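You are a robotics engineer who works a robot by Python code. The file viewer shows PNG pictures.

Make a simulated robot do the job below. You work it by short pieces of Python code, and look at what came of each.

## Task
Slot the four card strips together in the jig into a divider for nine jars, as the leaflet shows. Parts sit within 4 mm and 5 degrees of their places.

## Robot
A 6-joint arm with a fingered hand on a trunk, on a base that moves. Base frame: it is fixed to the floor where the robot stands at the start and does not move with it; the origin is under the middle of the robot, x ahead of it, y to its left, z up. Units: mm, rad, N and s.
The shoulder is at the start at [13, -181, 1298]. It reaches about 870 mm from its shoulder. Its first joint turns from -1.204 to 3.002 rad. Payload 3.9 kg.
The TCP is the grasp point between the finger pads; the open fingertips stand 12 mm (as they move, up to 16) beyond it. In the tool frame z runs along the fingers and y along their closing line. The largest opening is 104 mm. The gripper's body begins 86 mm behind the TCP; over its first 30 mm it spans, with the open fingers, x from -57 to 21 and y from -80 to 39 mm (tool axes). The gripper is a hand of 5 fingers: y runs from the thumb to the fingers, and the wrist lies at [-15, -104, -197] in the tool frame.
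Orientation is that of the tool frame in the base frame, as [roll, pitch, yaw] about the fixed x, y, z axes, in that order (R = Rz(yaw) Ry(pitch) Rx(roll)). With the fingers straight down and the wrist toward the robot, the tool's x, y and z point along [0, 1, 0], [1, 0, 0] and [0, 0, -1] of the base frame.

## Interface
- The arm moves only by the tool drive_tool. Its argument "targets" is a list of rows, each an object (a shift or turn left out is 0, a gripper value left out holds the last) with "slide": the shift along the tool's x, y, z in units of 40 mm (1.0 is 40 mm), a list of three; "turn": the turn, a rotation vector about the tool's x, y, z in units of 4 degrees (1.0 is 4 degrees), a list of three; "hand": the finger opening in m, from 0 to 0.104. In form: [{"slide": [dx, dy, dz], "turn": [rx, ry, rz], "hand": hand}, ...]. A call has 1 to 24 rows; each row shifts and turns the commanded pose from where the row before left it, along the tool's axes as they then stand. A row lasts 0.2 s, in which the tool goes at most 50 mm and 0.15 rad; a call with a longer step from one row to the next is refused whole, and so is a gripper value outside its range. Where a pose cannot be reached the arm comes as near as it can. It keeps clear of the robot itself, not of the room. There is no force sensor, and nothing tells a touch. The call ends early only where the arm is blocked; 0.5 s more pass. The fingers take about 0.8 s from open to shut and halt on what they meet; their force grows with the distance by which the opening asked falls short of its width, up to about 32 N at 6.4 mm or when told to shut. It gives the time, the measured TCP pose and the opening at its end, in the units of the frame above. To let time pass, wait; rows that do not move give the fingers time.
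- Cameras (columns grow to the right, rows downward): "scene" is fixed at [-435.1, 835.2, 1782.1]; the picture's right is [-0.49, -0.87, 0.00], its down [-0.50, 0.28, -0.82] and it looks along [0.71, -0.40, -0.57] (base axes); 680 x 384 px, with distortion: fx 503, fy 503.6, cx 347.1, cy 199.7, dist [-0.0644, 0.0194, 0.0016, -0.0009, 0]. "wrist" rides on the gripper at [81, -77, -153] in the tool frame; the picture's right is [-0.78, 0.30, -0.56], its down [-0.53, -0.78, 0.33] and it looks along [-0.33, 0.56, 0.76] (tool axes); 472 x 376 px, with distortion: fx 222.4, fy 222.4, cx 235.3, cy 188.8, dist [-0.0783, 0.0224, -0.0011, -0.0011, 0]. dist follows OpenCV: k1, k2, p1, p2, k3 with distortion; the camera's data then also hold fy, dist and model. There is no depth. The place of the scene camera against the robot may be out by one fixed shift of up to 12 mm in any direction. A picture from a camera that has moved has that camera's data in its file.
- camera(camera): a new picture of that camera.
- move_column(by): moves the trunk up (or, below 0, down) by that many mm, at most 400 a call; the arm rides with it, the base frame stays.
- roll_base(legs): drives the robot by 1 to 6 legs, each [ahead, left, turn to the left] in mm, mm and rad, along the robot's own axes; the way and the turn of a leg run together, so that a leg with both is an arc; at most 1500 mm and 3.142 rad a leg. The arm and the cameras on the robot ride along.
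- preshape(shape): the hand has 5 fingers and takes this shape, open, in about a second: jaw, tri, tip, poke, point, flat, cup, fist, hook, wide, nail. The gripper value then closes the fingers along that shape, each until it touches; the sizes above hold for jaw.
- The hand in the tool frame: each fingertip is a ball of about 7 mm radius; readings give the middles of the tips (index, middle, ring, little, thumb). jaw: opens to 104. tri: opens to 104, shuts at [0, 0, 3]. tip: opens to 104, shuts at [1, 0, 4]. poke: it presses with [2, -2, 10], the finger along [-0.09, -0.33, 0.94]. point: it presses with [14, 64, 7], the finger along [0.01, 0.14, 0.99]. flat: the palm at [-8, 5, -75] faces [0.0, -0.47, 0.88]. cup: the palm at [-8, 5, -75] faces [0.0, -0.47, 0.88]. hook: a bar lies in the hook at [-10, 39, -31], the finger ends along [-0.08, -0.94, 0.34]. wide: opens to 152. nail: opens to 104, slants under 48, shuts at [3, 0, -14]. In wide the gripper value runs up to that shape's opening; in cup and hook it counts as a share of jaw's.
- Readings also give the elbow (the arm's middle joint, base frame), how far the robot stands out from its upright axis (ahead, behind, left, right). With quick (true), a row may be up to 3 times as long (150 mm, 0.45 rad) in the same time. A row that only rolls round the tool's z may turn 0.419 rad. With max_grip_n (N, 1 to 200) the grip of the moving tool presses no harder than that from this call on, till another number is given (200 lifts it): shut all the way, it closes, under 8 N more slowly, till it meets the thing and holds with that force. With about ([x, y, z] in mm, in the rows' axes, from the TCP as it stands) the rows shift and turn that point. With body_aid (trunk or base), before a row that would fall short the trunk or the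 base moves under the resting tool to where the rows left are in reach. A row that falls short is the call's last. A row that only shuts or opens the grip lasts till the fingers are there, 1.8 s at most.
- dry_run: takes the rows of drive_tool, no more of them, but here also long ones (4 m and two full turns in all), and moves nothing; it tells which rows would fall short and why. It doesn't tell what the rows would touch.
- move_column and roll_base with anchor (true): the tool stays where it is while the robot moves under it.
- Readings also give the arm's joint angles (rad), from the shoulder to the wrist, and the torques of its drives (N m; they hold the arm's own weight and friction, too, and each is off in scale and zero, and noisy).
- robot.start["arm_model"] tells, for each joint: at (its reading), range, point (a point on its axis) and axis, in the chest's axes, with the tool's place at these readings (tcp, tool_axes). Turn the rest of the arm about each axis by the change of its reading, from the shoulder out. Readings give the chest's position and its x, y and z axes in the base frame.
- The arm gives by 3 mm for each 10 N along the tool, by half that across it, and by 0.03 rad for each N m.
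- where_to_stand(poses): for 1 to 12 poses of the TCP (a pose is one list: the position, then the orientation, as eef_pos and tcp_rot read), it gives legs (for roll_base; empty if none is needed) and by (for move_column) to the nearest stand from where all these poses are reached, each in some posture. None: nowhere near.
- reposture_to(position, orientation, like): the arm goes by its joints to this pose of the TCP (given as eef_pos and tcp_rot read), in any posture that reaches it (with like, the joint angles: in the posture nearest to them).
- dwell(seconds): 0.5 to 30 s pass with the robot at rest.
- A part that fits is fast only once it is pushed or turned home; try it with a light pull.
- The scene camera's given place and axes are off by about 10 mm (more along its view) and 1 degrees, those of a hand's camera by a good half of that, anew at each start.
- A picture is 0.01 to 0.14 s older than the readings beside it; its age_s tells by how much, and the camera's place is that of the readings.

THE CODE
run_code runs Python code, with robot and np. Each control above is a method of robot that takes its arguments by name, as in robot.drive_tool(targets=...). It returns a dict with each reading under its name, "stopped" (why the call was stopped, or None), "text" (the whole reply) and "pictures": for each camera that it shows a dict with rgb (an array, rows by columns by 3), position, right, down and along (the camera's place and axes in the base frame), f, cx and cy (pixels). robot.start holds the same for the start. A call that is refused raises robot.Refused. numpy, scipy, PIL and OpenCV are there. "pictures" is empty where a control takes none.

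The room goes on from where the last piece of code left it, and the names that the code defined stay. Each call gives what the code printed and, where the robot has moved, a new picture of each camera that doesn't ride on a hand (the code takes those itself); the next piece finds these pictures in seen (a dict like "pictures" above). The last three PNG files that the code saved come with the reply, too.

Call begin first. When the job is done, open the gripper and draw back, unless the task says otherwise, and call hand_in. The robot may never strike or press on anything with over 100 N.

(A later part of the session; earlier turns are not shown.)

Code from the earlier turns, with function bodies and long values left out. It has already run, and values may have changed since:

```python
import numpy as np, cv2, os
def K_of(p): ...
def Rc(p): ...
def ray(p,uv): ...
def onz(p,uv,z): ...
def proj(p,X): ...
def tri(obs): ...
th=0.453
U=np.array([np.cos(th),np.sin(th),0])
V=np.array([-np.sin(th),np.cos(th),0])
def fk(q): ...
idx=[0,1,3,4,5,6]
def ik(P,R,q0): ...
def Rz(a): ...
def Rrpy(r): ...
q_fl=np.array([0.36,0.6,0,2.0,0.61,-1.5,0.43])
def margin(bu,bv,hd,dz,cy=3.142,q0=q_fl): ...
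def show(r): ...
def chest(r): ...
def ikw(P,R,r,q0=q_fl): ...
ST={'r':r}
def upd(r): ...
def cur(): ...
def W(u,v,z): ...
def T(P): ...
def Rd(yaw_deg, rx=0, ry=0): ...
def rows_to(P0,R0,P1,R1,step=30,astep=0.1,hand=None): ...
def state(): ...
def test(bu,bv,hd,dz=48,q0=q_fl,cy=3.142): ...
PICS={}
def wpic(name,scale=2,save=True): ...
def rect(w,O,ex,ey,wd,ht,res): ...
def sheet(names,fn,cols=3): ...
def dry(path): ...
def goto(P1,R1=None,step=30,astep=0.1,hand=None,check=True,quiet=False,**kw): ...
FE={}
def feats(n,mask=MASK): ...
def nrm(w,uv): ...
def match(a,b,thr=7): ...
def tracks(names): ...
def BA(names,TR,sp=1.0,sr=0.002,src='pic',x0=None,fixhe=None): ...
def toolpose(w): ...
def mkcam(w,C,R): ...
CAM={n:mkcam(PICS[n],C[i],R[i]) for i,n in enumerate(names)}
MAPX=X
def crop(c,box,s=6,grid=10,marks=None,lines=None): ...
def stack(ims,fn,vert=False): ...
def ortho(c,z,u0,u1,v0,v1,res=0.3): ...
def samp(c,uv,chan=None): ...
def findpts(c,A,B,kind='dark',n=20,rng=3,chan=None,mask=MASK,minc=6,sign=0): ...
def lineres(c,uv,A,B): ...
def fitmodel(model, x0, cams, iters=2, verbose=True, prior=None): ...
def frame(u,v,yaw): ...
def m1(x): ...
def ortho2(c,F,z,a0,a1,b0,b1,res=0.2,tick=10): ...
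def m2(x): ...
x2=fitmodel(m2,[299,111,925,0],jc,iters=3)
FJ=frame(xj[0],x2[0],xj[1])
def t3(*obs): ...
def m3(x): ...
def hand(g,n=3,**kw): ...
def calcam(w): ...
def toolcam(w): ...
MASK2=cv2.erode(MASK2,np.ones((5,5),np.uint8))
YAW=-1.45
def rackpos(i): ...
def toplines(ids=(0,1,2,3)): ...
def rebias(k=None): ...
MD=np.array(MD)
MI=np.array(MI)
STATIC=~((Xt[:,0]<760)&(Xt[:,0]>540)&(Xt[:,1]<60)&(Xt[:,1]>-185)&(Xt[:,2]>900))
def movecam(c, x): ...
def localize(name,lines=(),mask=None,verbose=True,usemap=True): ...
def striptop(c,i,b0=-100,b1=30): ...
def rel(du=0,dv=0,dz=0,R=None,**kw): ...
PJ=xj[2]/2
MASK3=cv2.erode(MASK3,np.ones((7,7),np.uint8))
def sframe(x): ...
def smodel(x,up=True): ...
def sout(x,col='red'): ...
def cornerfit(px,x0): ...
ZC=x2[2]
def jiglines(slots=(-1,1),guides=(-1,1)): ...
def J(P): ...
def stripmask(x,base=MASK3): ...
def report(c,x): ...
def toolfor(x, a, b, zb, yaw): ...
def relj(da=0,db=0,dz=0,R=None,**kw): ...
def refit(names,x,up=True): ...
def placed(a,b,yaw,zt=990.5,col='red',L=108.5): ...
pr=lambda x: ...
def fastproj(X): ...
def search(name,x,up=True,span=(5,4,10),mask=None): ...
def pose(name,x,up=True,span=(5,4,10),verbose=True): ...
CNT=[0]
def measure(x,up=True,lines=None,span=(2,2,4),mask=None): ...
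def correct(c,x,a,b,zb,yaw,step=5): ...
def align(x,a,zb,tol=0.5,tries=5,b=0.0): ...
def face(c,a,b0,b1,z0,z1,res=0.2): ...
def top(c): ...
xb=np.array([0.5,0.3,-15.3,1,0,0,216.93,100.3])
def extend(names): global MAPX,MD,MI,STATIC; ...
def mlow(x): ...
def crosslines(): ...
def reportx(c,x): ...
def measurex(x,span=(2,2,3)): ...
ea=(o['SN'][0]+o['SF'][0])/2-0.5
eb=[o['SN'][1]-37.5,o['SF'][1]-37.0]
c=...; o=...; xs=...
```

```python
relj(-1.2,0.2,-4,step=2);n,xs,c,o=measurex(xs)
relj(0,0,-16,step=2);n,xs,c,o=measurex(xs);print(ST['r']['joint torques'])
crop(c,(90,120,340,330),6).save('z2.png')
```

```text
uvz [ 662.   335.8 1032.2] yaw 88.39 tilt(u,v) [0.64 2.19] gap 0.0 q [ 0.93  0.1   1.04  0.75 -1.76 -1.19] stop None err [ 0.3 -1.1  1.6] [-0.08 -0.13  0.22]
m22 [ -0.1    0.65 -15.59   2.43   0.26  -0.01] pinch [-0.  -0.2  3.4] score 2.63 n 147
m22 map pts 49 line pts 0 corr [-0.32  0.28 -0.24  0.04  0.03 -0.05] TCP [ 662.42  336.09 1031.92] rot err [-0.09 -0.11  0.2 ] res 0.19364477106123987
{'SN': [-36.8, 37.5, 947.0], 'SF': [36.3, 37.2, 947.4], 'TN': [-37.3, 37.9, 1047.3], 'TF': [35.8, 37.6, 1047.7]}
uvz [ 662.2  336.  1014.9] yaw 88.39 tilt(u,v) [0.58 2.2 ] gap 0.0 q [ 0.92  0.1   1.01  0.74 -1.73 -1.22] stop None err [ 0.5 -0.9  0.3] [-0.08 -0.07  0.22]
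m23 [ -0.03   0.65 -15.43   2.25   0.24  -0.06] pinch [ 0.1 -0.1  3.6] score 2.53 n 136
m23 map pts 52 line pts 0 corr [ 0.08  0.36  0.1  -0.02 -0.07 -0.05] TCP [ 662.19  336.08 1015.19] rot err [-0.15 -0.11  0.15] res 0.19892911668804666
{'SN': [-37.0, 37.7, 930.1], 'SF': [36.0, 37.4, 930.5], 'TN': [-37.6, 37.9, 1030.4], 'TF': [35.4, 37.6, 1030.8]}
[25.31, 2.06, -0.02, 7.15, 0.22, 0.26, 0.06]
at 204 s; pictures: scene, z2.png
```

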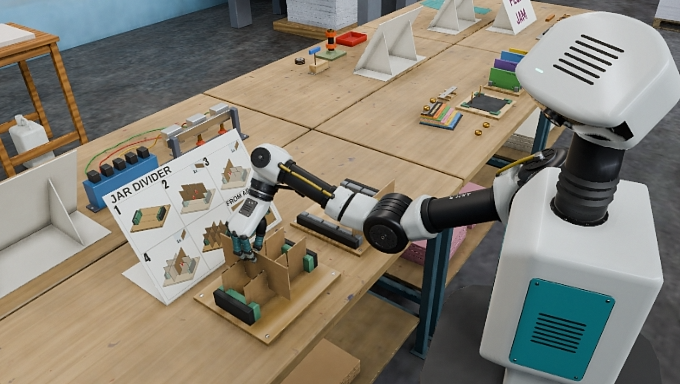

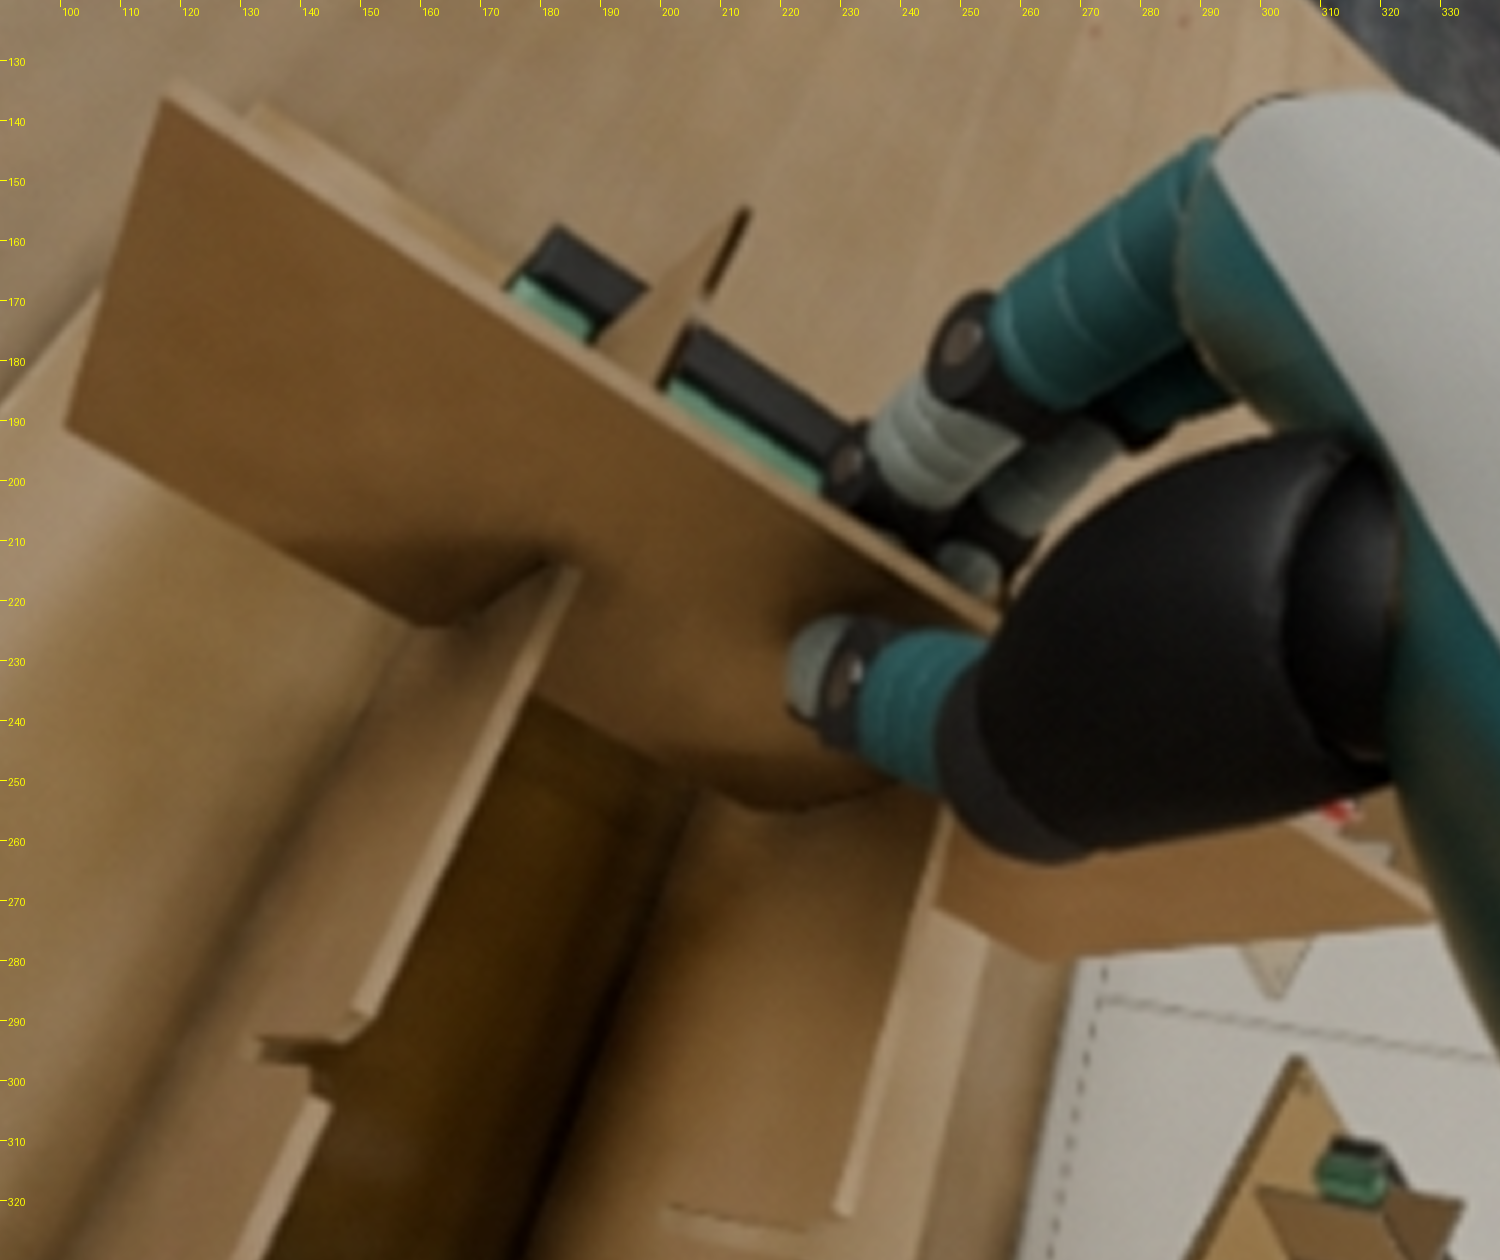

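```python
relj(0.5,-0.2,-20,step=3);n,xs,c,o=measurex(xs);print(ST['r']['joint torques'])
if abs(xs[2]+15.4)<1.5:
    relj(0,0,-15,step=2.5);n,x_,c,o=measurex(xs);print(ST['r']['joint torques'])
crop(c,(90,120,340,330),6).save('z2.png')
```

```text
uvz [662.8 337.  993.7] yaw 88.39 tilt(u,v) [0.64 2.19] gap 0.0 q [ 0.91  0.1   0.95  0.73 -1.68 -1.25] stop None err [ 0.6  0.3 -0.9] [-0.08 -0.13  0.22]
m24 [ -0.3   -0.31 -12.21   1.47   0.46   0.02] pinch [-0.1 -0.8  6.8] score 2.43 n 107
m24 map pts 56 line pts 0 corr [-0.92  0.71  0.14  0.   -0.04 -0.  ] TCP [662.43 336.74 993.98] rot err [-0.14 -0.19  0.16] res 0.2141767145194583
{'SN': [-36.8, 38.9, 905.8], 'SF': [36.3, 38.6, 906.0], 'TN': [-37.1, 37.7, 1006.1], 'TF': [36.0, 37.4, 1006.3]}
[25.68, 0.52, 0.45, 7.52, 0.14, 0.22, 0.09]
at 206 s; pictures: scene, z2.png
```

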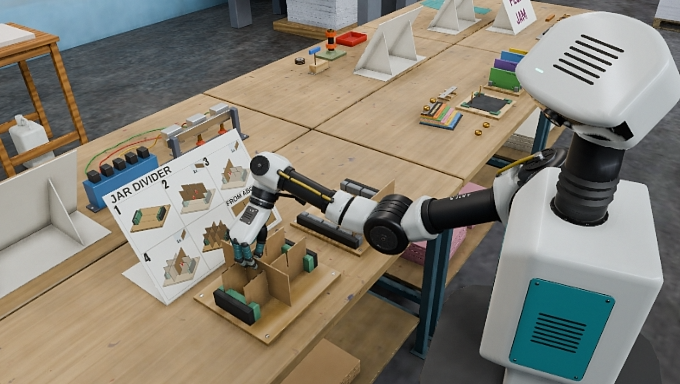

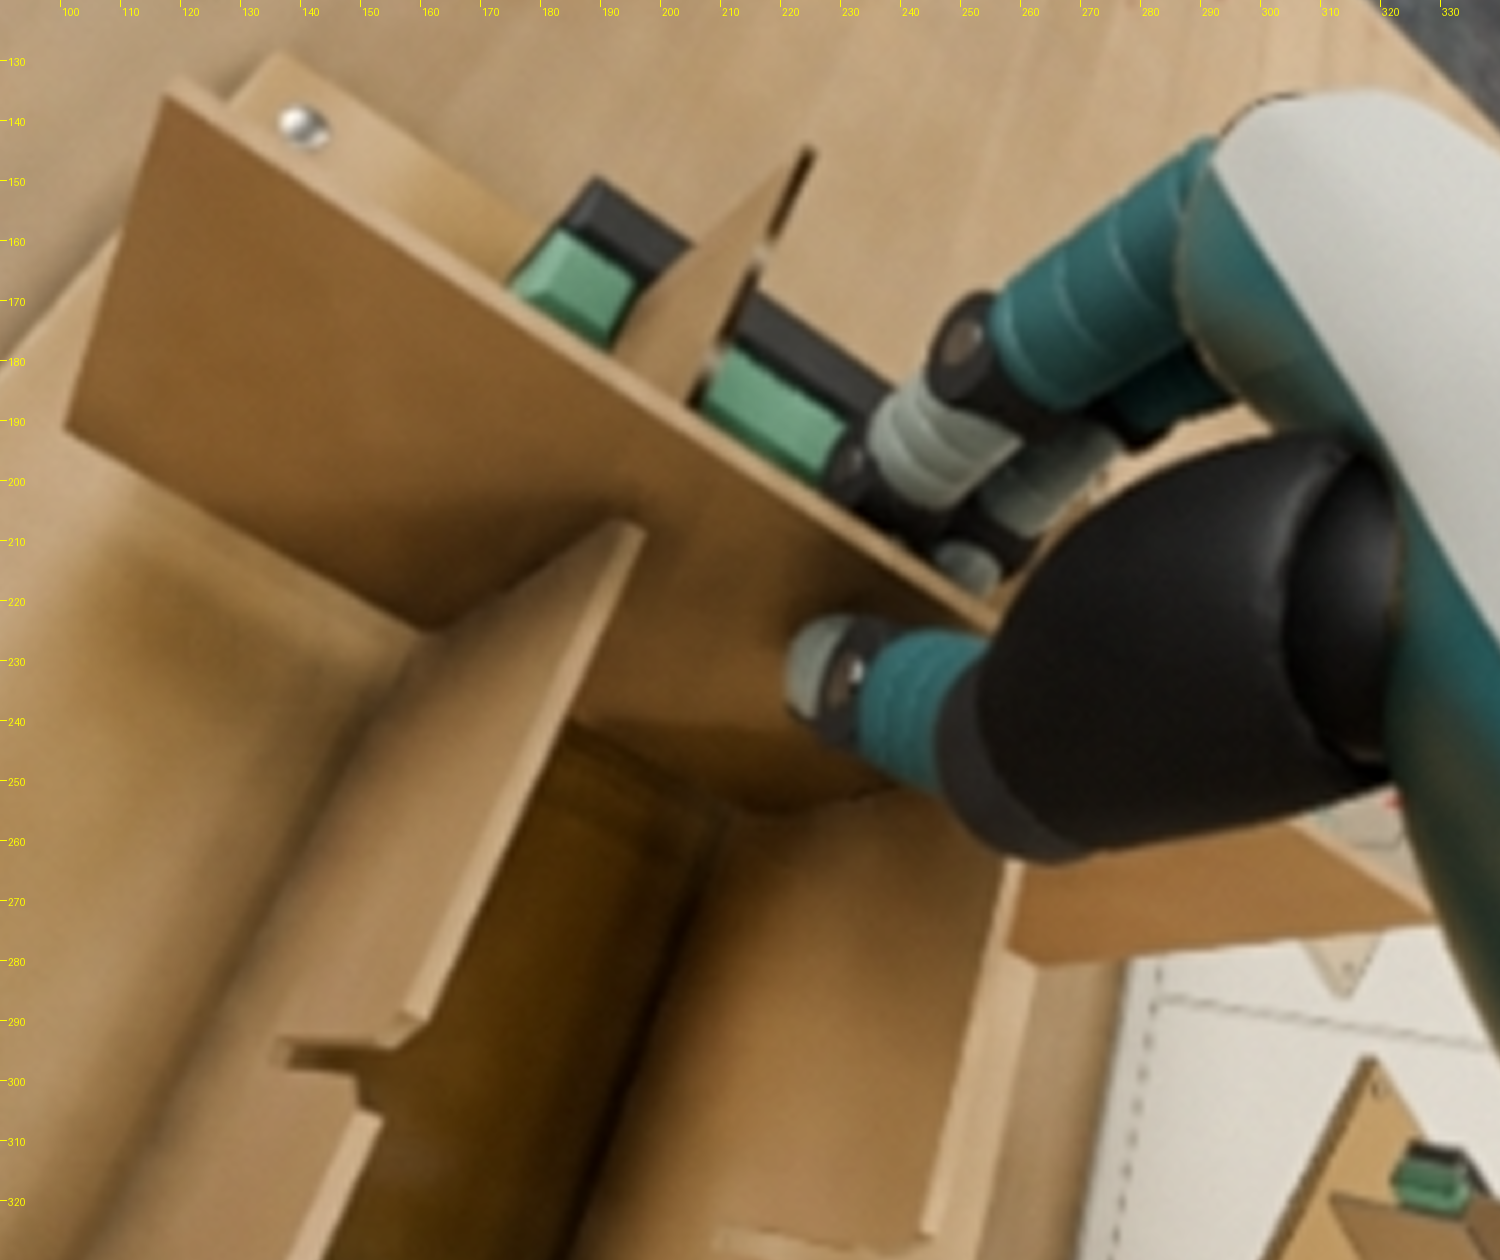

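```python
relj(0,-0.4,-14,step=2.5);print(ST['r']['joint torques'])
relj(0,0,-5.5,step=2);print(ST['r']['joint torques'])
wpic('r1',save=False);c=localize('r1',mask=MASK3)
crop(c,(90,120,340,330),6).save('z2.png')
```

```text
uvz [662.4 336.1 981.3] yaw 88.39 tilt(u,v) [0.58 2.2 ] gap 0.0 q [ 0.9   0.1   0.93  0.73 -1.65 -1.28] stop None err [ 0.2 -0.2  0.7] [-0.08 -0.07  0.22]
[26.09, 1.82, 0.16, 6.93, 0.18, 0.34, 0.09]
uvz [663.4 335.4 975.1] yaw 88.39 tilt(u,v) [0.64 2.19] gap 0.0 q [ 0.9   0.1   0.9   0.73 -1.64 -1.29] stop None err [ 1.2 -0.9  0. ] [-0.08 -0.13  0.22]
[26.26, 1.59, -0.01, 6.61, 0.18, 0.3, 0.05]
r1 map pts 44 line pts 0 corr [-0.68  0.4   0.17 -0.04  0.02 -0.03] TCP [662.73 335.37 975.5 ] rot err [-0.09 -0.07  0.18] res 0.2806289851362247
at 209 s; pictures: scene, z2.png
```

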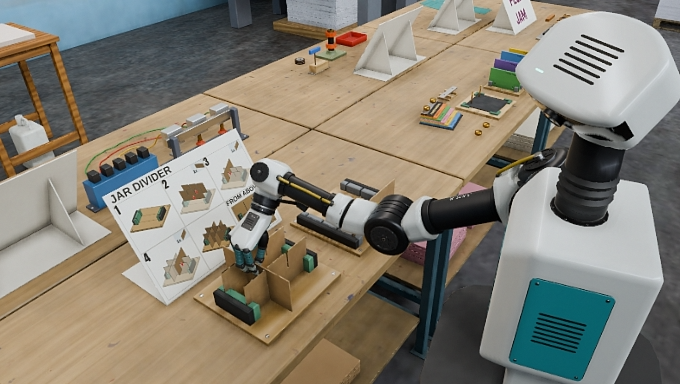

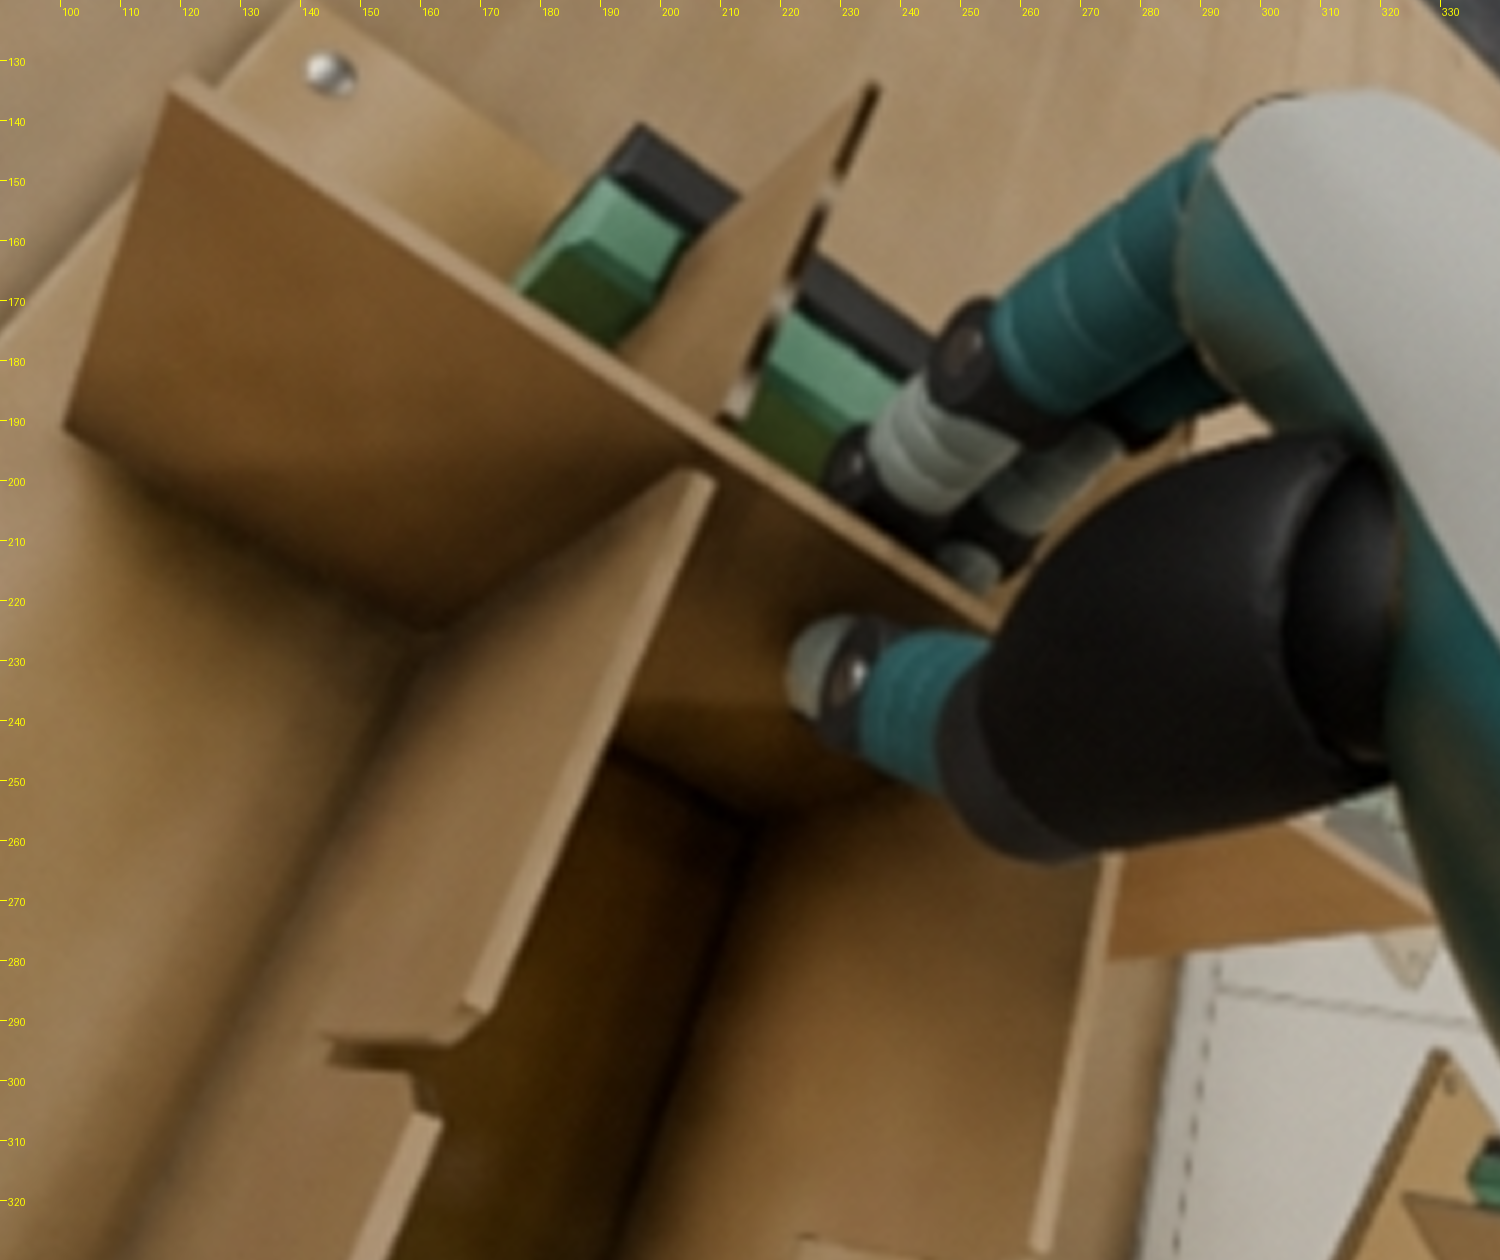

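```python
relj(0,0,-1.0,step=2)
hand(12,2);hand(30,2)
relj(0,0,50,step=10)
wpic('r2',save=False);c=localize('r2')
crop(c,(70,120,340,376),5,lines=placed(PJ,0,0)+placed(-PJ,0,0)+placed(0,37.2,90)).save('z2.png')
```

```text
uvz [664.  335.7 974.6] yaw 88.39 tilt(u,v) [0.64 2.19] gap 0.0 q [ 0.91  0.1   0.89  0.73 -1.63 -1.3 ] stop None err [ 1.7 -0.6  0.5] [-0.08 -0.13  0.22]
gap 12.2 [[8.7, 14.0, 4.3], [-8.3, 12.6, 3.9], [-25.2, -6.7, -58.6], [-36.5, -8.4, -62.9], [0.0, -14.0, 3.1]] None
gap 29.0 [[9.4, 21.8, 3.4], [-7.8, 22.1, 4.0], [-24.7, -6.8, -55.6], [-36.1, -8.1, -62.2], [-0.2, -22.9, 3.0]] None
uvz [ 662.1  335.2 1023.5] yaw 88.34 tilt(u,v) [0.7  2.25] gap 29.1 q [ 0.92  0.1   1.03  0.75 -1.74 -1.2 ] stop None err [-0.1 -1.  -0.6] [-0.03 -0.19  0.16]
r2 map pts 63 line pts 0 corr [ 0.34  0.36  0.61 -0.02  0.05  0.06] TCP [ 662.89  335.53 1024.41] rot err [-0.12 -0.16  0.21] res 0.20901538311578227
at 213 s; pictures: scene, z2.png
```

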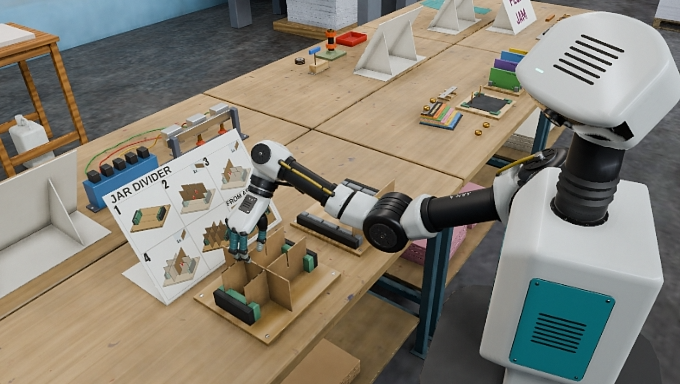

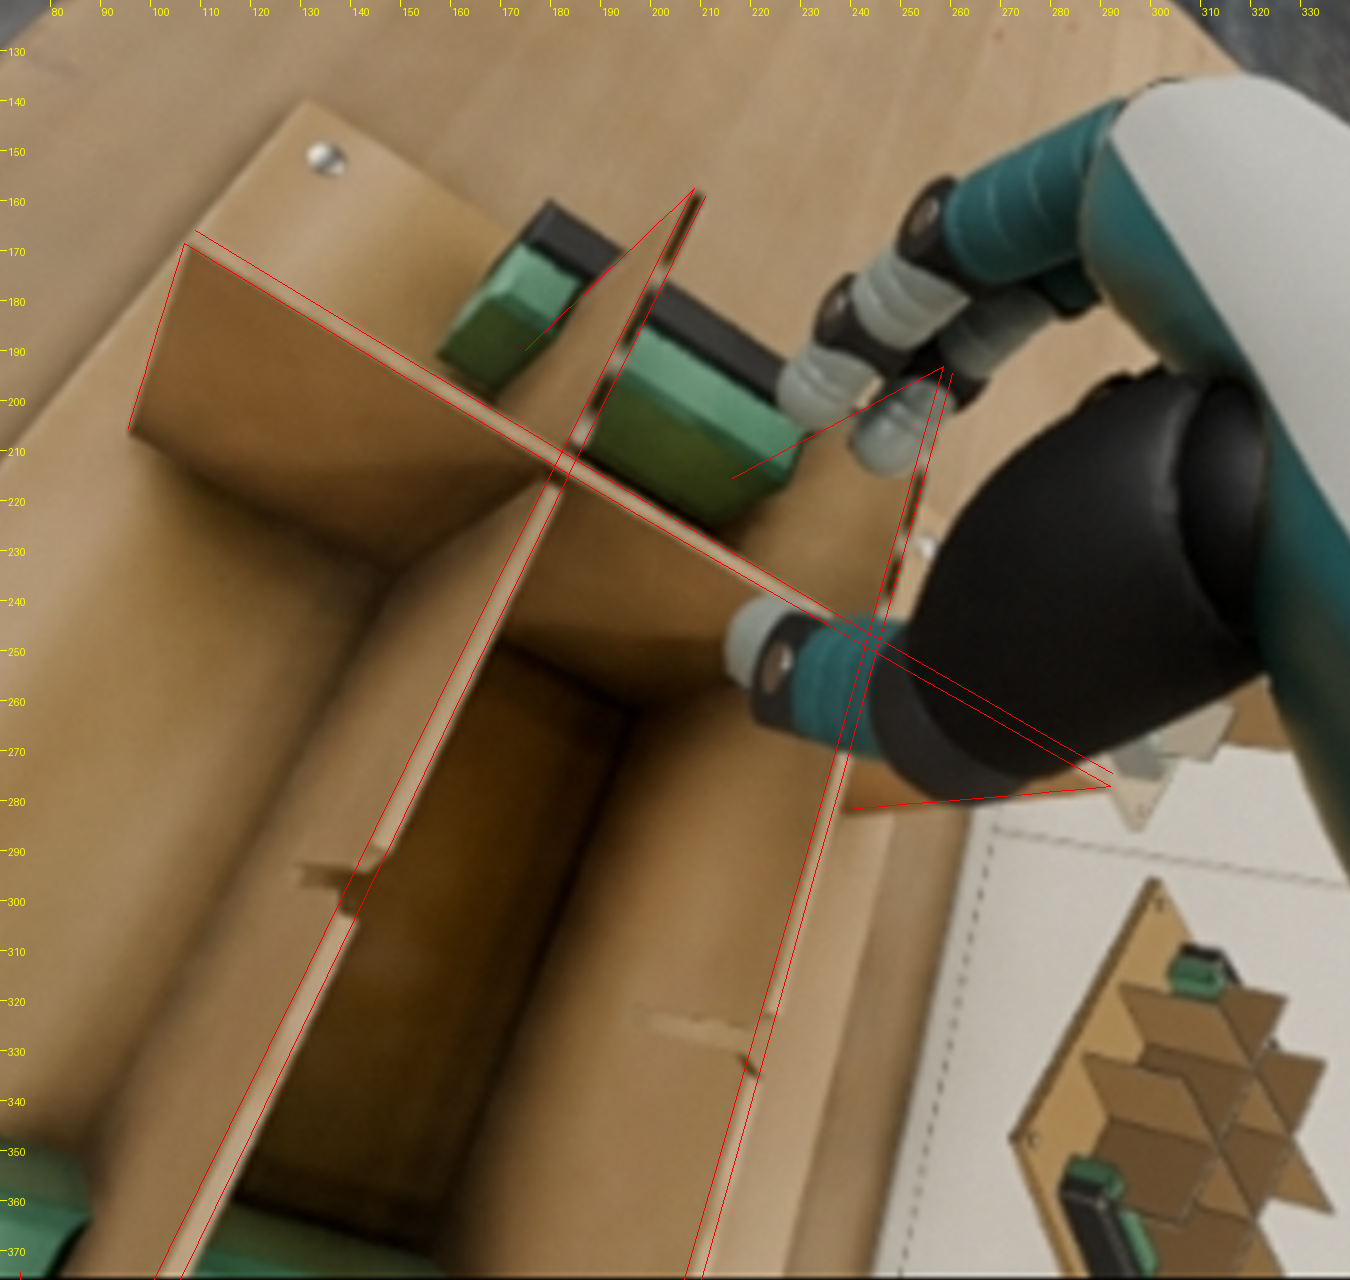

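```python
relj(0,0,30)
goto(W(655,250,1055),Rd(20));goto(W(630,100,1050),Rd(YAW))
u,v=rackpos(0)
print(dry([(W(u-2,v,1040),Rd(YAW)),(W(u-2,v,975),Rd(YAW)),(W(u-2,v,1030),Rd(YAW)),(W(620,v,1040),Rd(YAW)),(W(640,v,1097),Rd(YAW))]))
print(dry([(W(u-2,v,1040),Rd(YAW)),(W(u-2,v,1097),Rd(YAW))]))
r=goto(W(u-2,v,1030))
if r is not None:
    goto(W(u-2,v,1005),step=12)
    wpic('s1',save=False);c=localize('s1')
    crop(c,(40,110,330,376),5,10,lines=toplines((0,))).save('z1.png')
```

```text
uvz [ 663.6  335.7 1055.6] yaw 88.34 tilt(u,v) [0.58 2.25] gap 29.1 q [ 0.95  0.11  1.07  0.76 -1.8  -1.15] stop None err [ 1.3 -0.5  1.5] [-0.02 -0.07  0.16]
uvz [ 656.1  248.3 1055.3] yaw 19.83 tilt(u,v) [0.22 0.32] gap 29.1 q [ 0.6   0.12  1.64  0.2  -1.59 -0.1 ] stop None err [ 1.1 -1.7  0.3] [ 0.32 -0.22 -0.16]
uvz [ 629.6   99.6 1052.2] yaw -1.53 tilt(u,v) [ 0.14 -0.18] gap 29.1 q [ 0.42  0.49  1.76  0.33 -1.54  0.29] stop None err [-0.4 -0.4  2.2] [-0.18 -0.14 -0.09]
row 2, 4 (row 2: the arm can't take that pose from this posture; short by 13.0 mm and 0.0 rad; another posture of the arm reaches the last pose; with body_aid the robot looks for a place from which the rows are in reach)
row 2, 3 (row 2: the arm can't take that pose from this posture; short by 13.0 mm and 0.0 rad; the last pose is in reach with the trunk moved by -250.0 mm; with body_aid the robot looks for a place from which the rows are in reach)
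DRY: row 2 (row 2: the arm can't take that pose from this posture; short by 6.0 mm and 0.0 rad; the last pose is in reach with the trunk moved by -350.0 mm; with body_aid the robot looks for a place from which the rows are in reach)
at 219 s; pictures: scene
```

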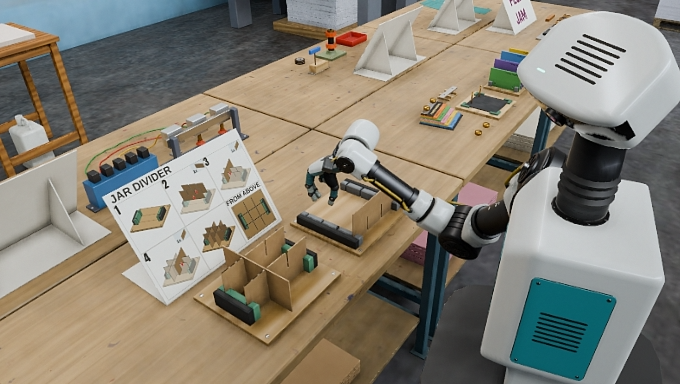

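```python
def test2(bu,bv,hd,dz=48):
    B=bu*U+bv*V;Rb=Rz(th+hd);C=B+Rb@np.array([-26.8,-3.6,1297.7+dz]);print('stand',bu,bv,hd)
    for name,(u_,v_,z_,R) in dict(rack=(569,-59,975,Rd(YAW)),rackup=(569,-59,1040,Rd(YAW)),rackup2=(569,-59,1097,Rd(YAW)),crossR=(661,262,975,Rd(88.6,-2)),crossRup=(661,262,1097,Rd(88.6))).items():
        q,e=ik(Rb.T@(W(u_,v_,z_)-C),Rb.T@R,q_fl);print('  ',name,q[idx],round(e,1))
print(T([*ST['r']['robot x, y, heading'][:2],0]),ST['r']['robot x, y, heading'][2]-th)
test2(31,377,0.21);test2(31,377,0.11);test2(31,377,0.03)
```

```text
[ 30.69 376.77   0.  ] 0.21000000000000002
stand 31 377 0.21
   rack [-0.15  1.1   1.7   0.82 -0.88  0.46] 0.0
   rackup [-0.33  1.47  1.79  1.   -0.74  0.69] 5.5
   rackup2 [-0.14  1.48  1.8   1.13 -0.95  0.59] 16.4
   crossR [ 0.89  0.23  0.9   0.84 -1.69 -1.36] 0.0
   crossRup [ 0.98  0.24  1.13  0.86 -1.94 -1.14] 0.0
stand 31 377 0.11
   rack [ 0.16  0.81  1.62  0.7  -1.13  0.19] 0.0
   rackup [ 0.19  0.93  1.73  0.79 -1.23  0.27] 0.0
   rackup2 [ 0.26  1.01  1.78  0.87 -1.32  0.32] 0.0
   crossR [ 1.03  0.11  0.64  0.74 -1.62 -1.47] 0.0
   crossRup [ 1.08  0.11  0.95  0.75 -1.9  -1.23] 0.0
stand 31 377 0.03
   rack [ 0.32  0.63  1.55  0.6  -1.23  0.04] 0.0
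   rackup [ 0.38  0.7   1.65  0.66 -1.37  0.11] 0.0
   rackup2 [ 0.47  0.75  1.71  0.71 -1.49  0.14] 0.0
   crossR [ 1.2   0.02  0.31  0.69 -1.49 -1.58] 4.0
   crossRup [ 1.17  0.02  0.78  0.68 -1.84 -1.3 ] 0.0
at 219 s; pictures: none, as the robot has not moved
```

```python
r=upd(robot.roll_base(legs=[[0,0,-0.08]]));print(state(),r['robot x, y, heading'])
ST['cmd']=cur();wpic('s0',save=False);c=localize('s0');ST['cmd']=(c['TP']-W(0,-0.5,1.0),c['TR'])
print(dry([(W(u-2,v,1040),Rd(YAW)),(W(u-2,v,975),Rd(YAW)),(W(u-2,v,1097),Rd(YAW)),(W(660,180,1097),Rd(YAW)),(FJ(0,-36,1097),Rd(88.6)),(FJ(0,-36,974),Rd(88.6,-2))]))
r=goto(W(u-2,v,1030),Rd(YAW))
if r is not None:
    goto(W(u-2,v,1005),step=12)
    wpic('s1',save=False);c=localize('s1')
    crop(c,(40,110,330,376),5,10,lines=toplines((0,))).save('z1.png')
```

```text
uvz [ 606.    52.2 1051.4] yaw -6.12 tilt(u,v) [ 0.14 -0.07] gap 29.1 q [ 0.42  0.49  1.77  0.33 -1.54  0.28] stop None [-138.8, 353.9, 0.586]
s0 map pts 124 line pts 0 corr [-0.67 -0.23 -0.31  0.01  0.01 -0.03] TCP [ 605.68   52.4  1051.37] rot err [-0.04  0.05 -0.05] res 0.25245857321100174
None
uvz [ 568.9  -59.9 1030.1] yaw -1.36 tilt(u,v) [0.04 0.11] gap 29.1 q [ 0.14  0.97  1.73  0.8  -1.18  0.3 ] stop None err [-1.2 -0.6  0.1] [ 0.11 -0.04  0.09]
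uvz [ 570.6  -61.3 1004.7] yaw -1.36 tilt(u,v) [ 0.03 -0.  ] gap 29.1 q [ 0.14  0.91  1.68  0.76 -1.15  0.26] stop None err [ 0.5 -2.  -0.3] [-0.   -0.03  0.09]
s1 map pts 56 line pts 0 corr [ 0.04 -0.16  0.83  0.06 -0.1  -0.08] TCP [ 570.35  -61.39 1005.14] rot err [ 0.08 -0.1  -0.02] res 0.22536407325147964
at 223 s; pictures: scene, z1.png
```

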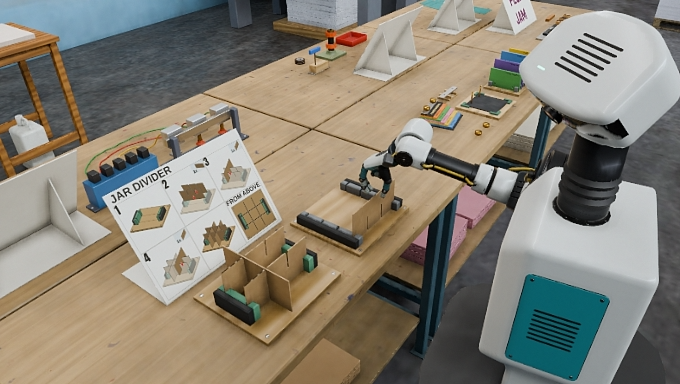

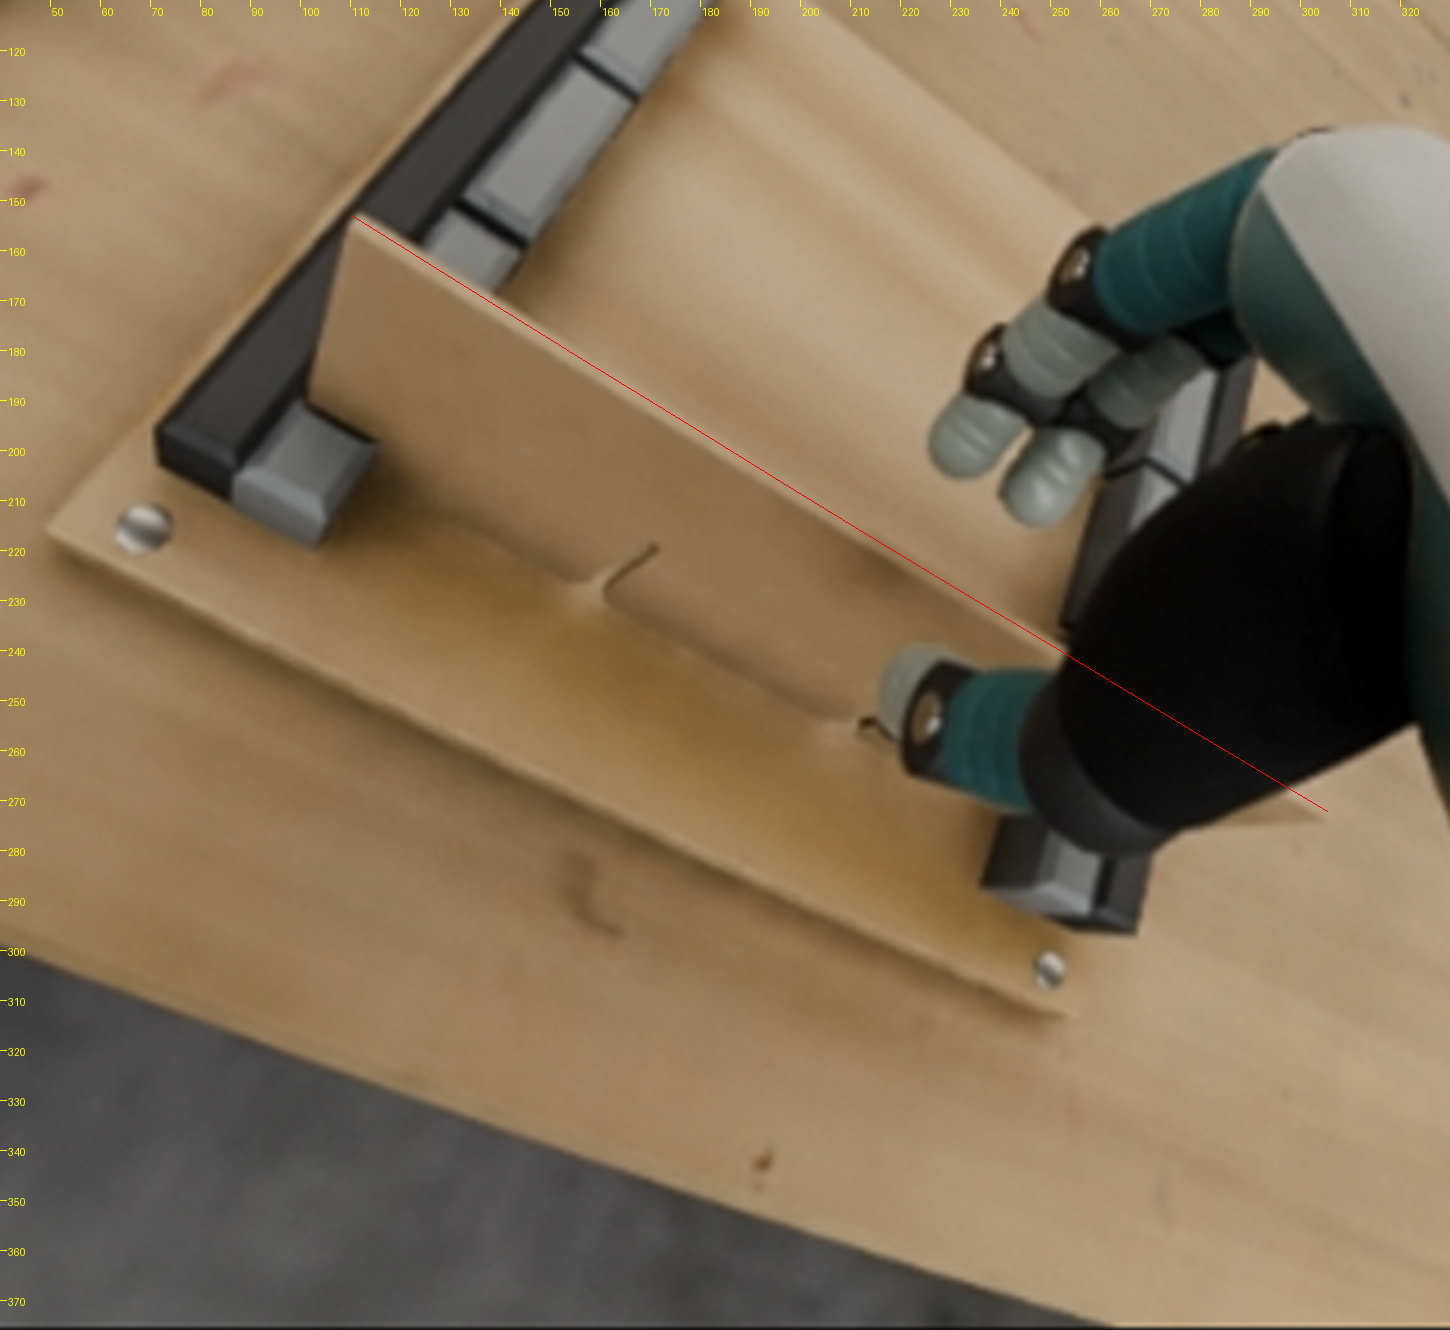

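```python
rel(1.2,1.5,-30,step=8)
hand(12,2);r=hand(0,6,max_grip_n=6)
upd(robot.dwell(seconds=1.0))
wpic('s2',save=False);c=localize('s2',mask=MASK3)
rel(0,0,20,step=5);rel(0,0,30,step=8);goto(W(578,v+1.5,1097),step=15);wpic('s3',save=False)
xs=pose('s3',xb,False,span=(4,3,5))
stack([crop(PICS[n],(80,110,340,310),3) for n in('s2','s3')],'z1.png')
```

```text
uvz [570.7 -58.7 975.7] yaw -1.36 tilt(u,v) [ 0.03 -0.  ] gap 29.1 q [ 0.14  0.84  1.63  0.71 -1.11  0.22] stop None err [-0.6 -0.9  0.7] [-0.   -0.03  0.09]
gap 11.1 [[9.2, 12.9, 3.8], [-8.2, 13.1, 3.3], [-25.6, -6.9, -54.8], [-36.1, -8.1, -62.2], [-0.4, -12.5, 2.4]] None
gap 0.0 [[8.8, 6.7, 4.2], [-9.4, 6.1, 4.0], [-23.6, -7.2, -62.2], [-36.0, -8.3, -67.8], [0.2, -7.6, 3.4]] None
s2 map pts 47 line pts 0 corr [ 0.48 -0.11 -0.16  0.05 -0.07 -0.07] TCP [571.38 -59.31 975.33] rot err [ 0.07 -0.12 -0.01] res 0.20209010149187934
uvz [571.1 -58.2 996.1] yaw -1.36 tilt(u,v) [ 0.03 -0.  ] gap 0.0 q [ 0.14  0.88  1.67  0.74 -1.15  0.25] stop None err [-0.1 -0.4  1.1] [-0.   -0.03  0.09]
uvz [ 572.4  -60.7 1026.4] yaw -1.36 tilt(u,v) [ 0.09 -0.  ] gap 0.0 q [ 0.16  0.94  1.71  0.79 -1.19  0.29] stop None err [ 1.1 -2.9  1.4] [-0.   -0.09  0.09]
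uvz [ 577.1  -61.  1099. ] yaw -1.36 tilt(u,v) [ 0.03 -0.  ] gap 0.0 q [ 0.28  1.02  1.76  0.87 -1.33  0.32] stop None err [-0.9 -3.2  2. ] [-0.   -0.03  0.09]
s3 [ -1.51   0.41 -15.47   1.32   1.65   0.08] pinch [-1.  -0.   3.5] score 2.41 n 156
at 232 s; pictures: scene, z1.png
```

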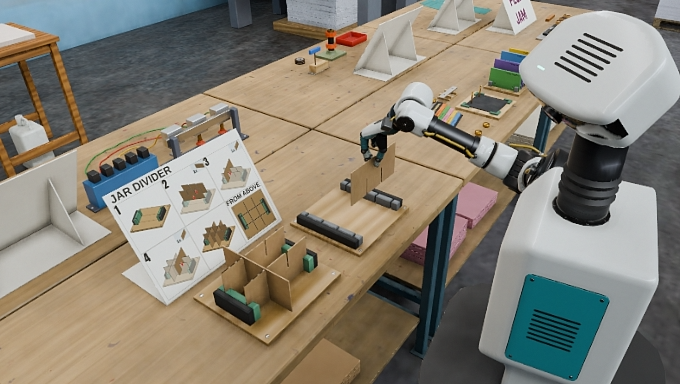

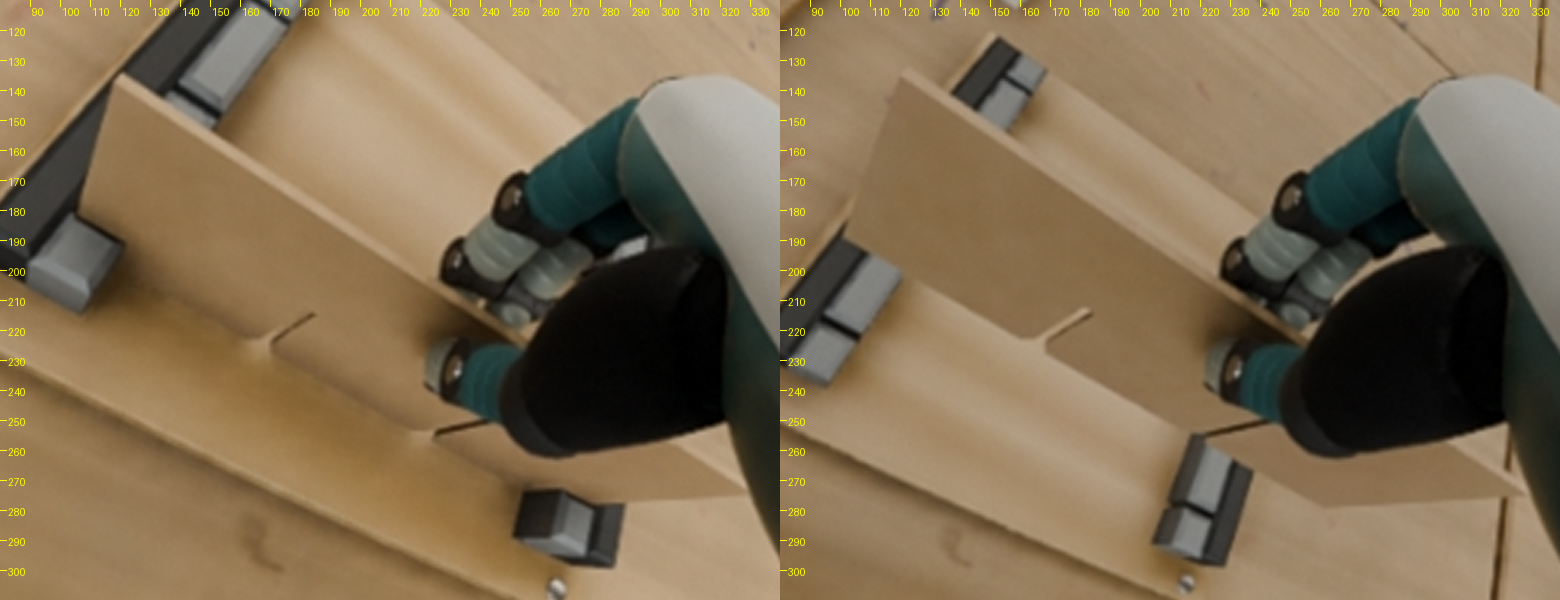

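```python
goto(W(660,150,1099),step=20)
goto(FJ(3,-60,1099),Rd(45),step=20,astep=0.08)
goto(FJ(0,-36,1097),Rd(88.6),step=20,astep=0.08)
n,xs,c,o=measurex(xs,span=(4,3,5))
correct(c,xs,0.2,-35.9,998,90)
n,xs,c,o=measurex(xs)
crop(c,(90,120,340,330),6,marks=[FJ(-36.3,-35.8,990.5),FJ(36.8,-35.9,990.5),FJ(-36.3,-108,990.5),FJ(36.8,-108,990.5)]).save('z2.png')
```

```text
uvz [ 658.3  149.7 1100.2] yaw -1.36 tilt(u,v) [ 0.03 -0.  ] gap 0.0 q [ 0.7   0.17  1.58  0.08 -1.64  0.12] stop None err [-1.7 -0.3  1.2] [-0.   -0.03  0.09]
uvz [ 664.6  237.6 1101.5] yaw 44.99 tilt(u,v) [-0.06  0.02] gap 0.0 q [ 0.82  0.14  1.45  0.52 -1.73 -0.51] stop None err [ 0.9 -0.8  2.5] [ 0.02  0.06 -0.01]
uvz [ 660.6  261.8 1099.8] yaw 88.54 tilt(u,v) [-0.11  0.04] gap 0.0 q [ 1.08  0.14  0.98  0.76 -1.92 -1.21] stop None err [-0.7 -0.6  2.8] [ 0.04  0.11 -0.06]
m25 [ -1.05   1.19 -15.59   3.98  -0.74   2.19] pinch [-1.3 -0.1  3.4] score 2.55 n 146
m25 map pts 69 line pts 14 corr [ 0.7  -0.24 -0.32 -0.04  0.04 -0.01] TCP [ 662.12  261.68 1099.18] rot err [ 0.04  0.2  -0.06] res 0.21986442993330463
{'SN': [-33.8, -41.1, 1014.3], 'SF': [39.2, -43.9, 1015.1], 'TN': [-34.5, -34.1, 1114.4], 'TF': [38.4, -36.9, 1115.2]}
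uvz [ 660.2  261.5 1083.3] yaw 90.86 tilt(u,v) [-0.52  4.03] gap 0.0 q [ 1.07  0.16  0.92  0.85 -1.88 -1.27] stop None err [ 0.8 -1.6  2.8] [0.09 0.01 0.05]
m26 [ -1.19   1.14 -15.71   4.02  -0.65   2.12] pinch [-1.4 -0.2  3.2] score 2.54 n 144
m26 map pts 67 line pts 15 corr [-0.24  0.34 -0.18 -0.05  0.03 -0.05] TCP [ 660.65  261.84 1082.65] rot err [ 0.07 -0.01  0.  ] res 0.16881368492091134
{'SN': [-35.6, -36.6, 998.0], 'SF': [37.4, -36.4, 998.2], 'TN': [-35.8, -36.6, 1098.3], 'TF': [37.2, -36.4, 1098.5]}
at 242 s; pictures: scene, z2.png
```

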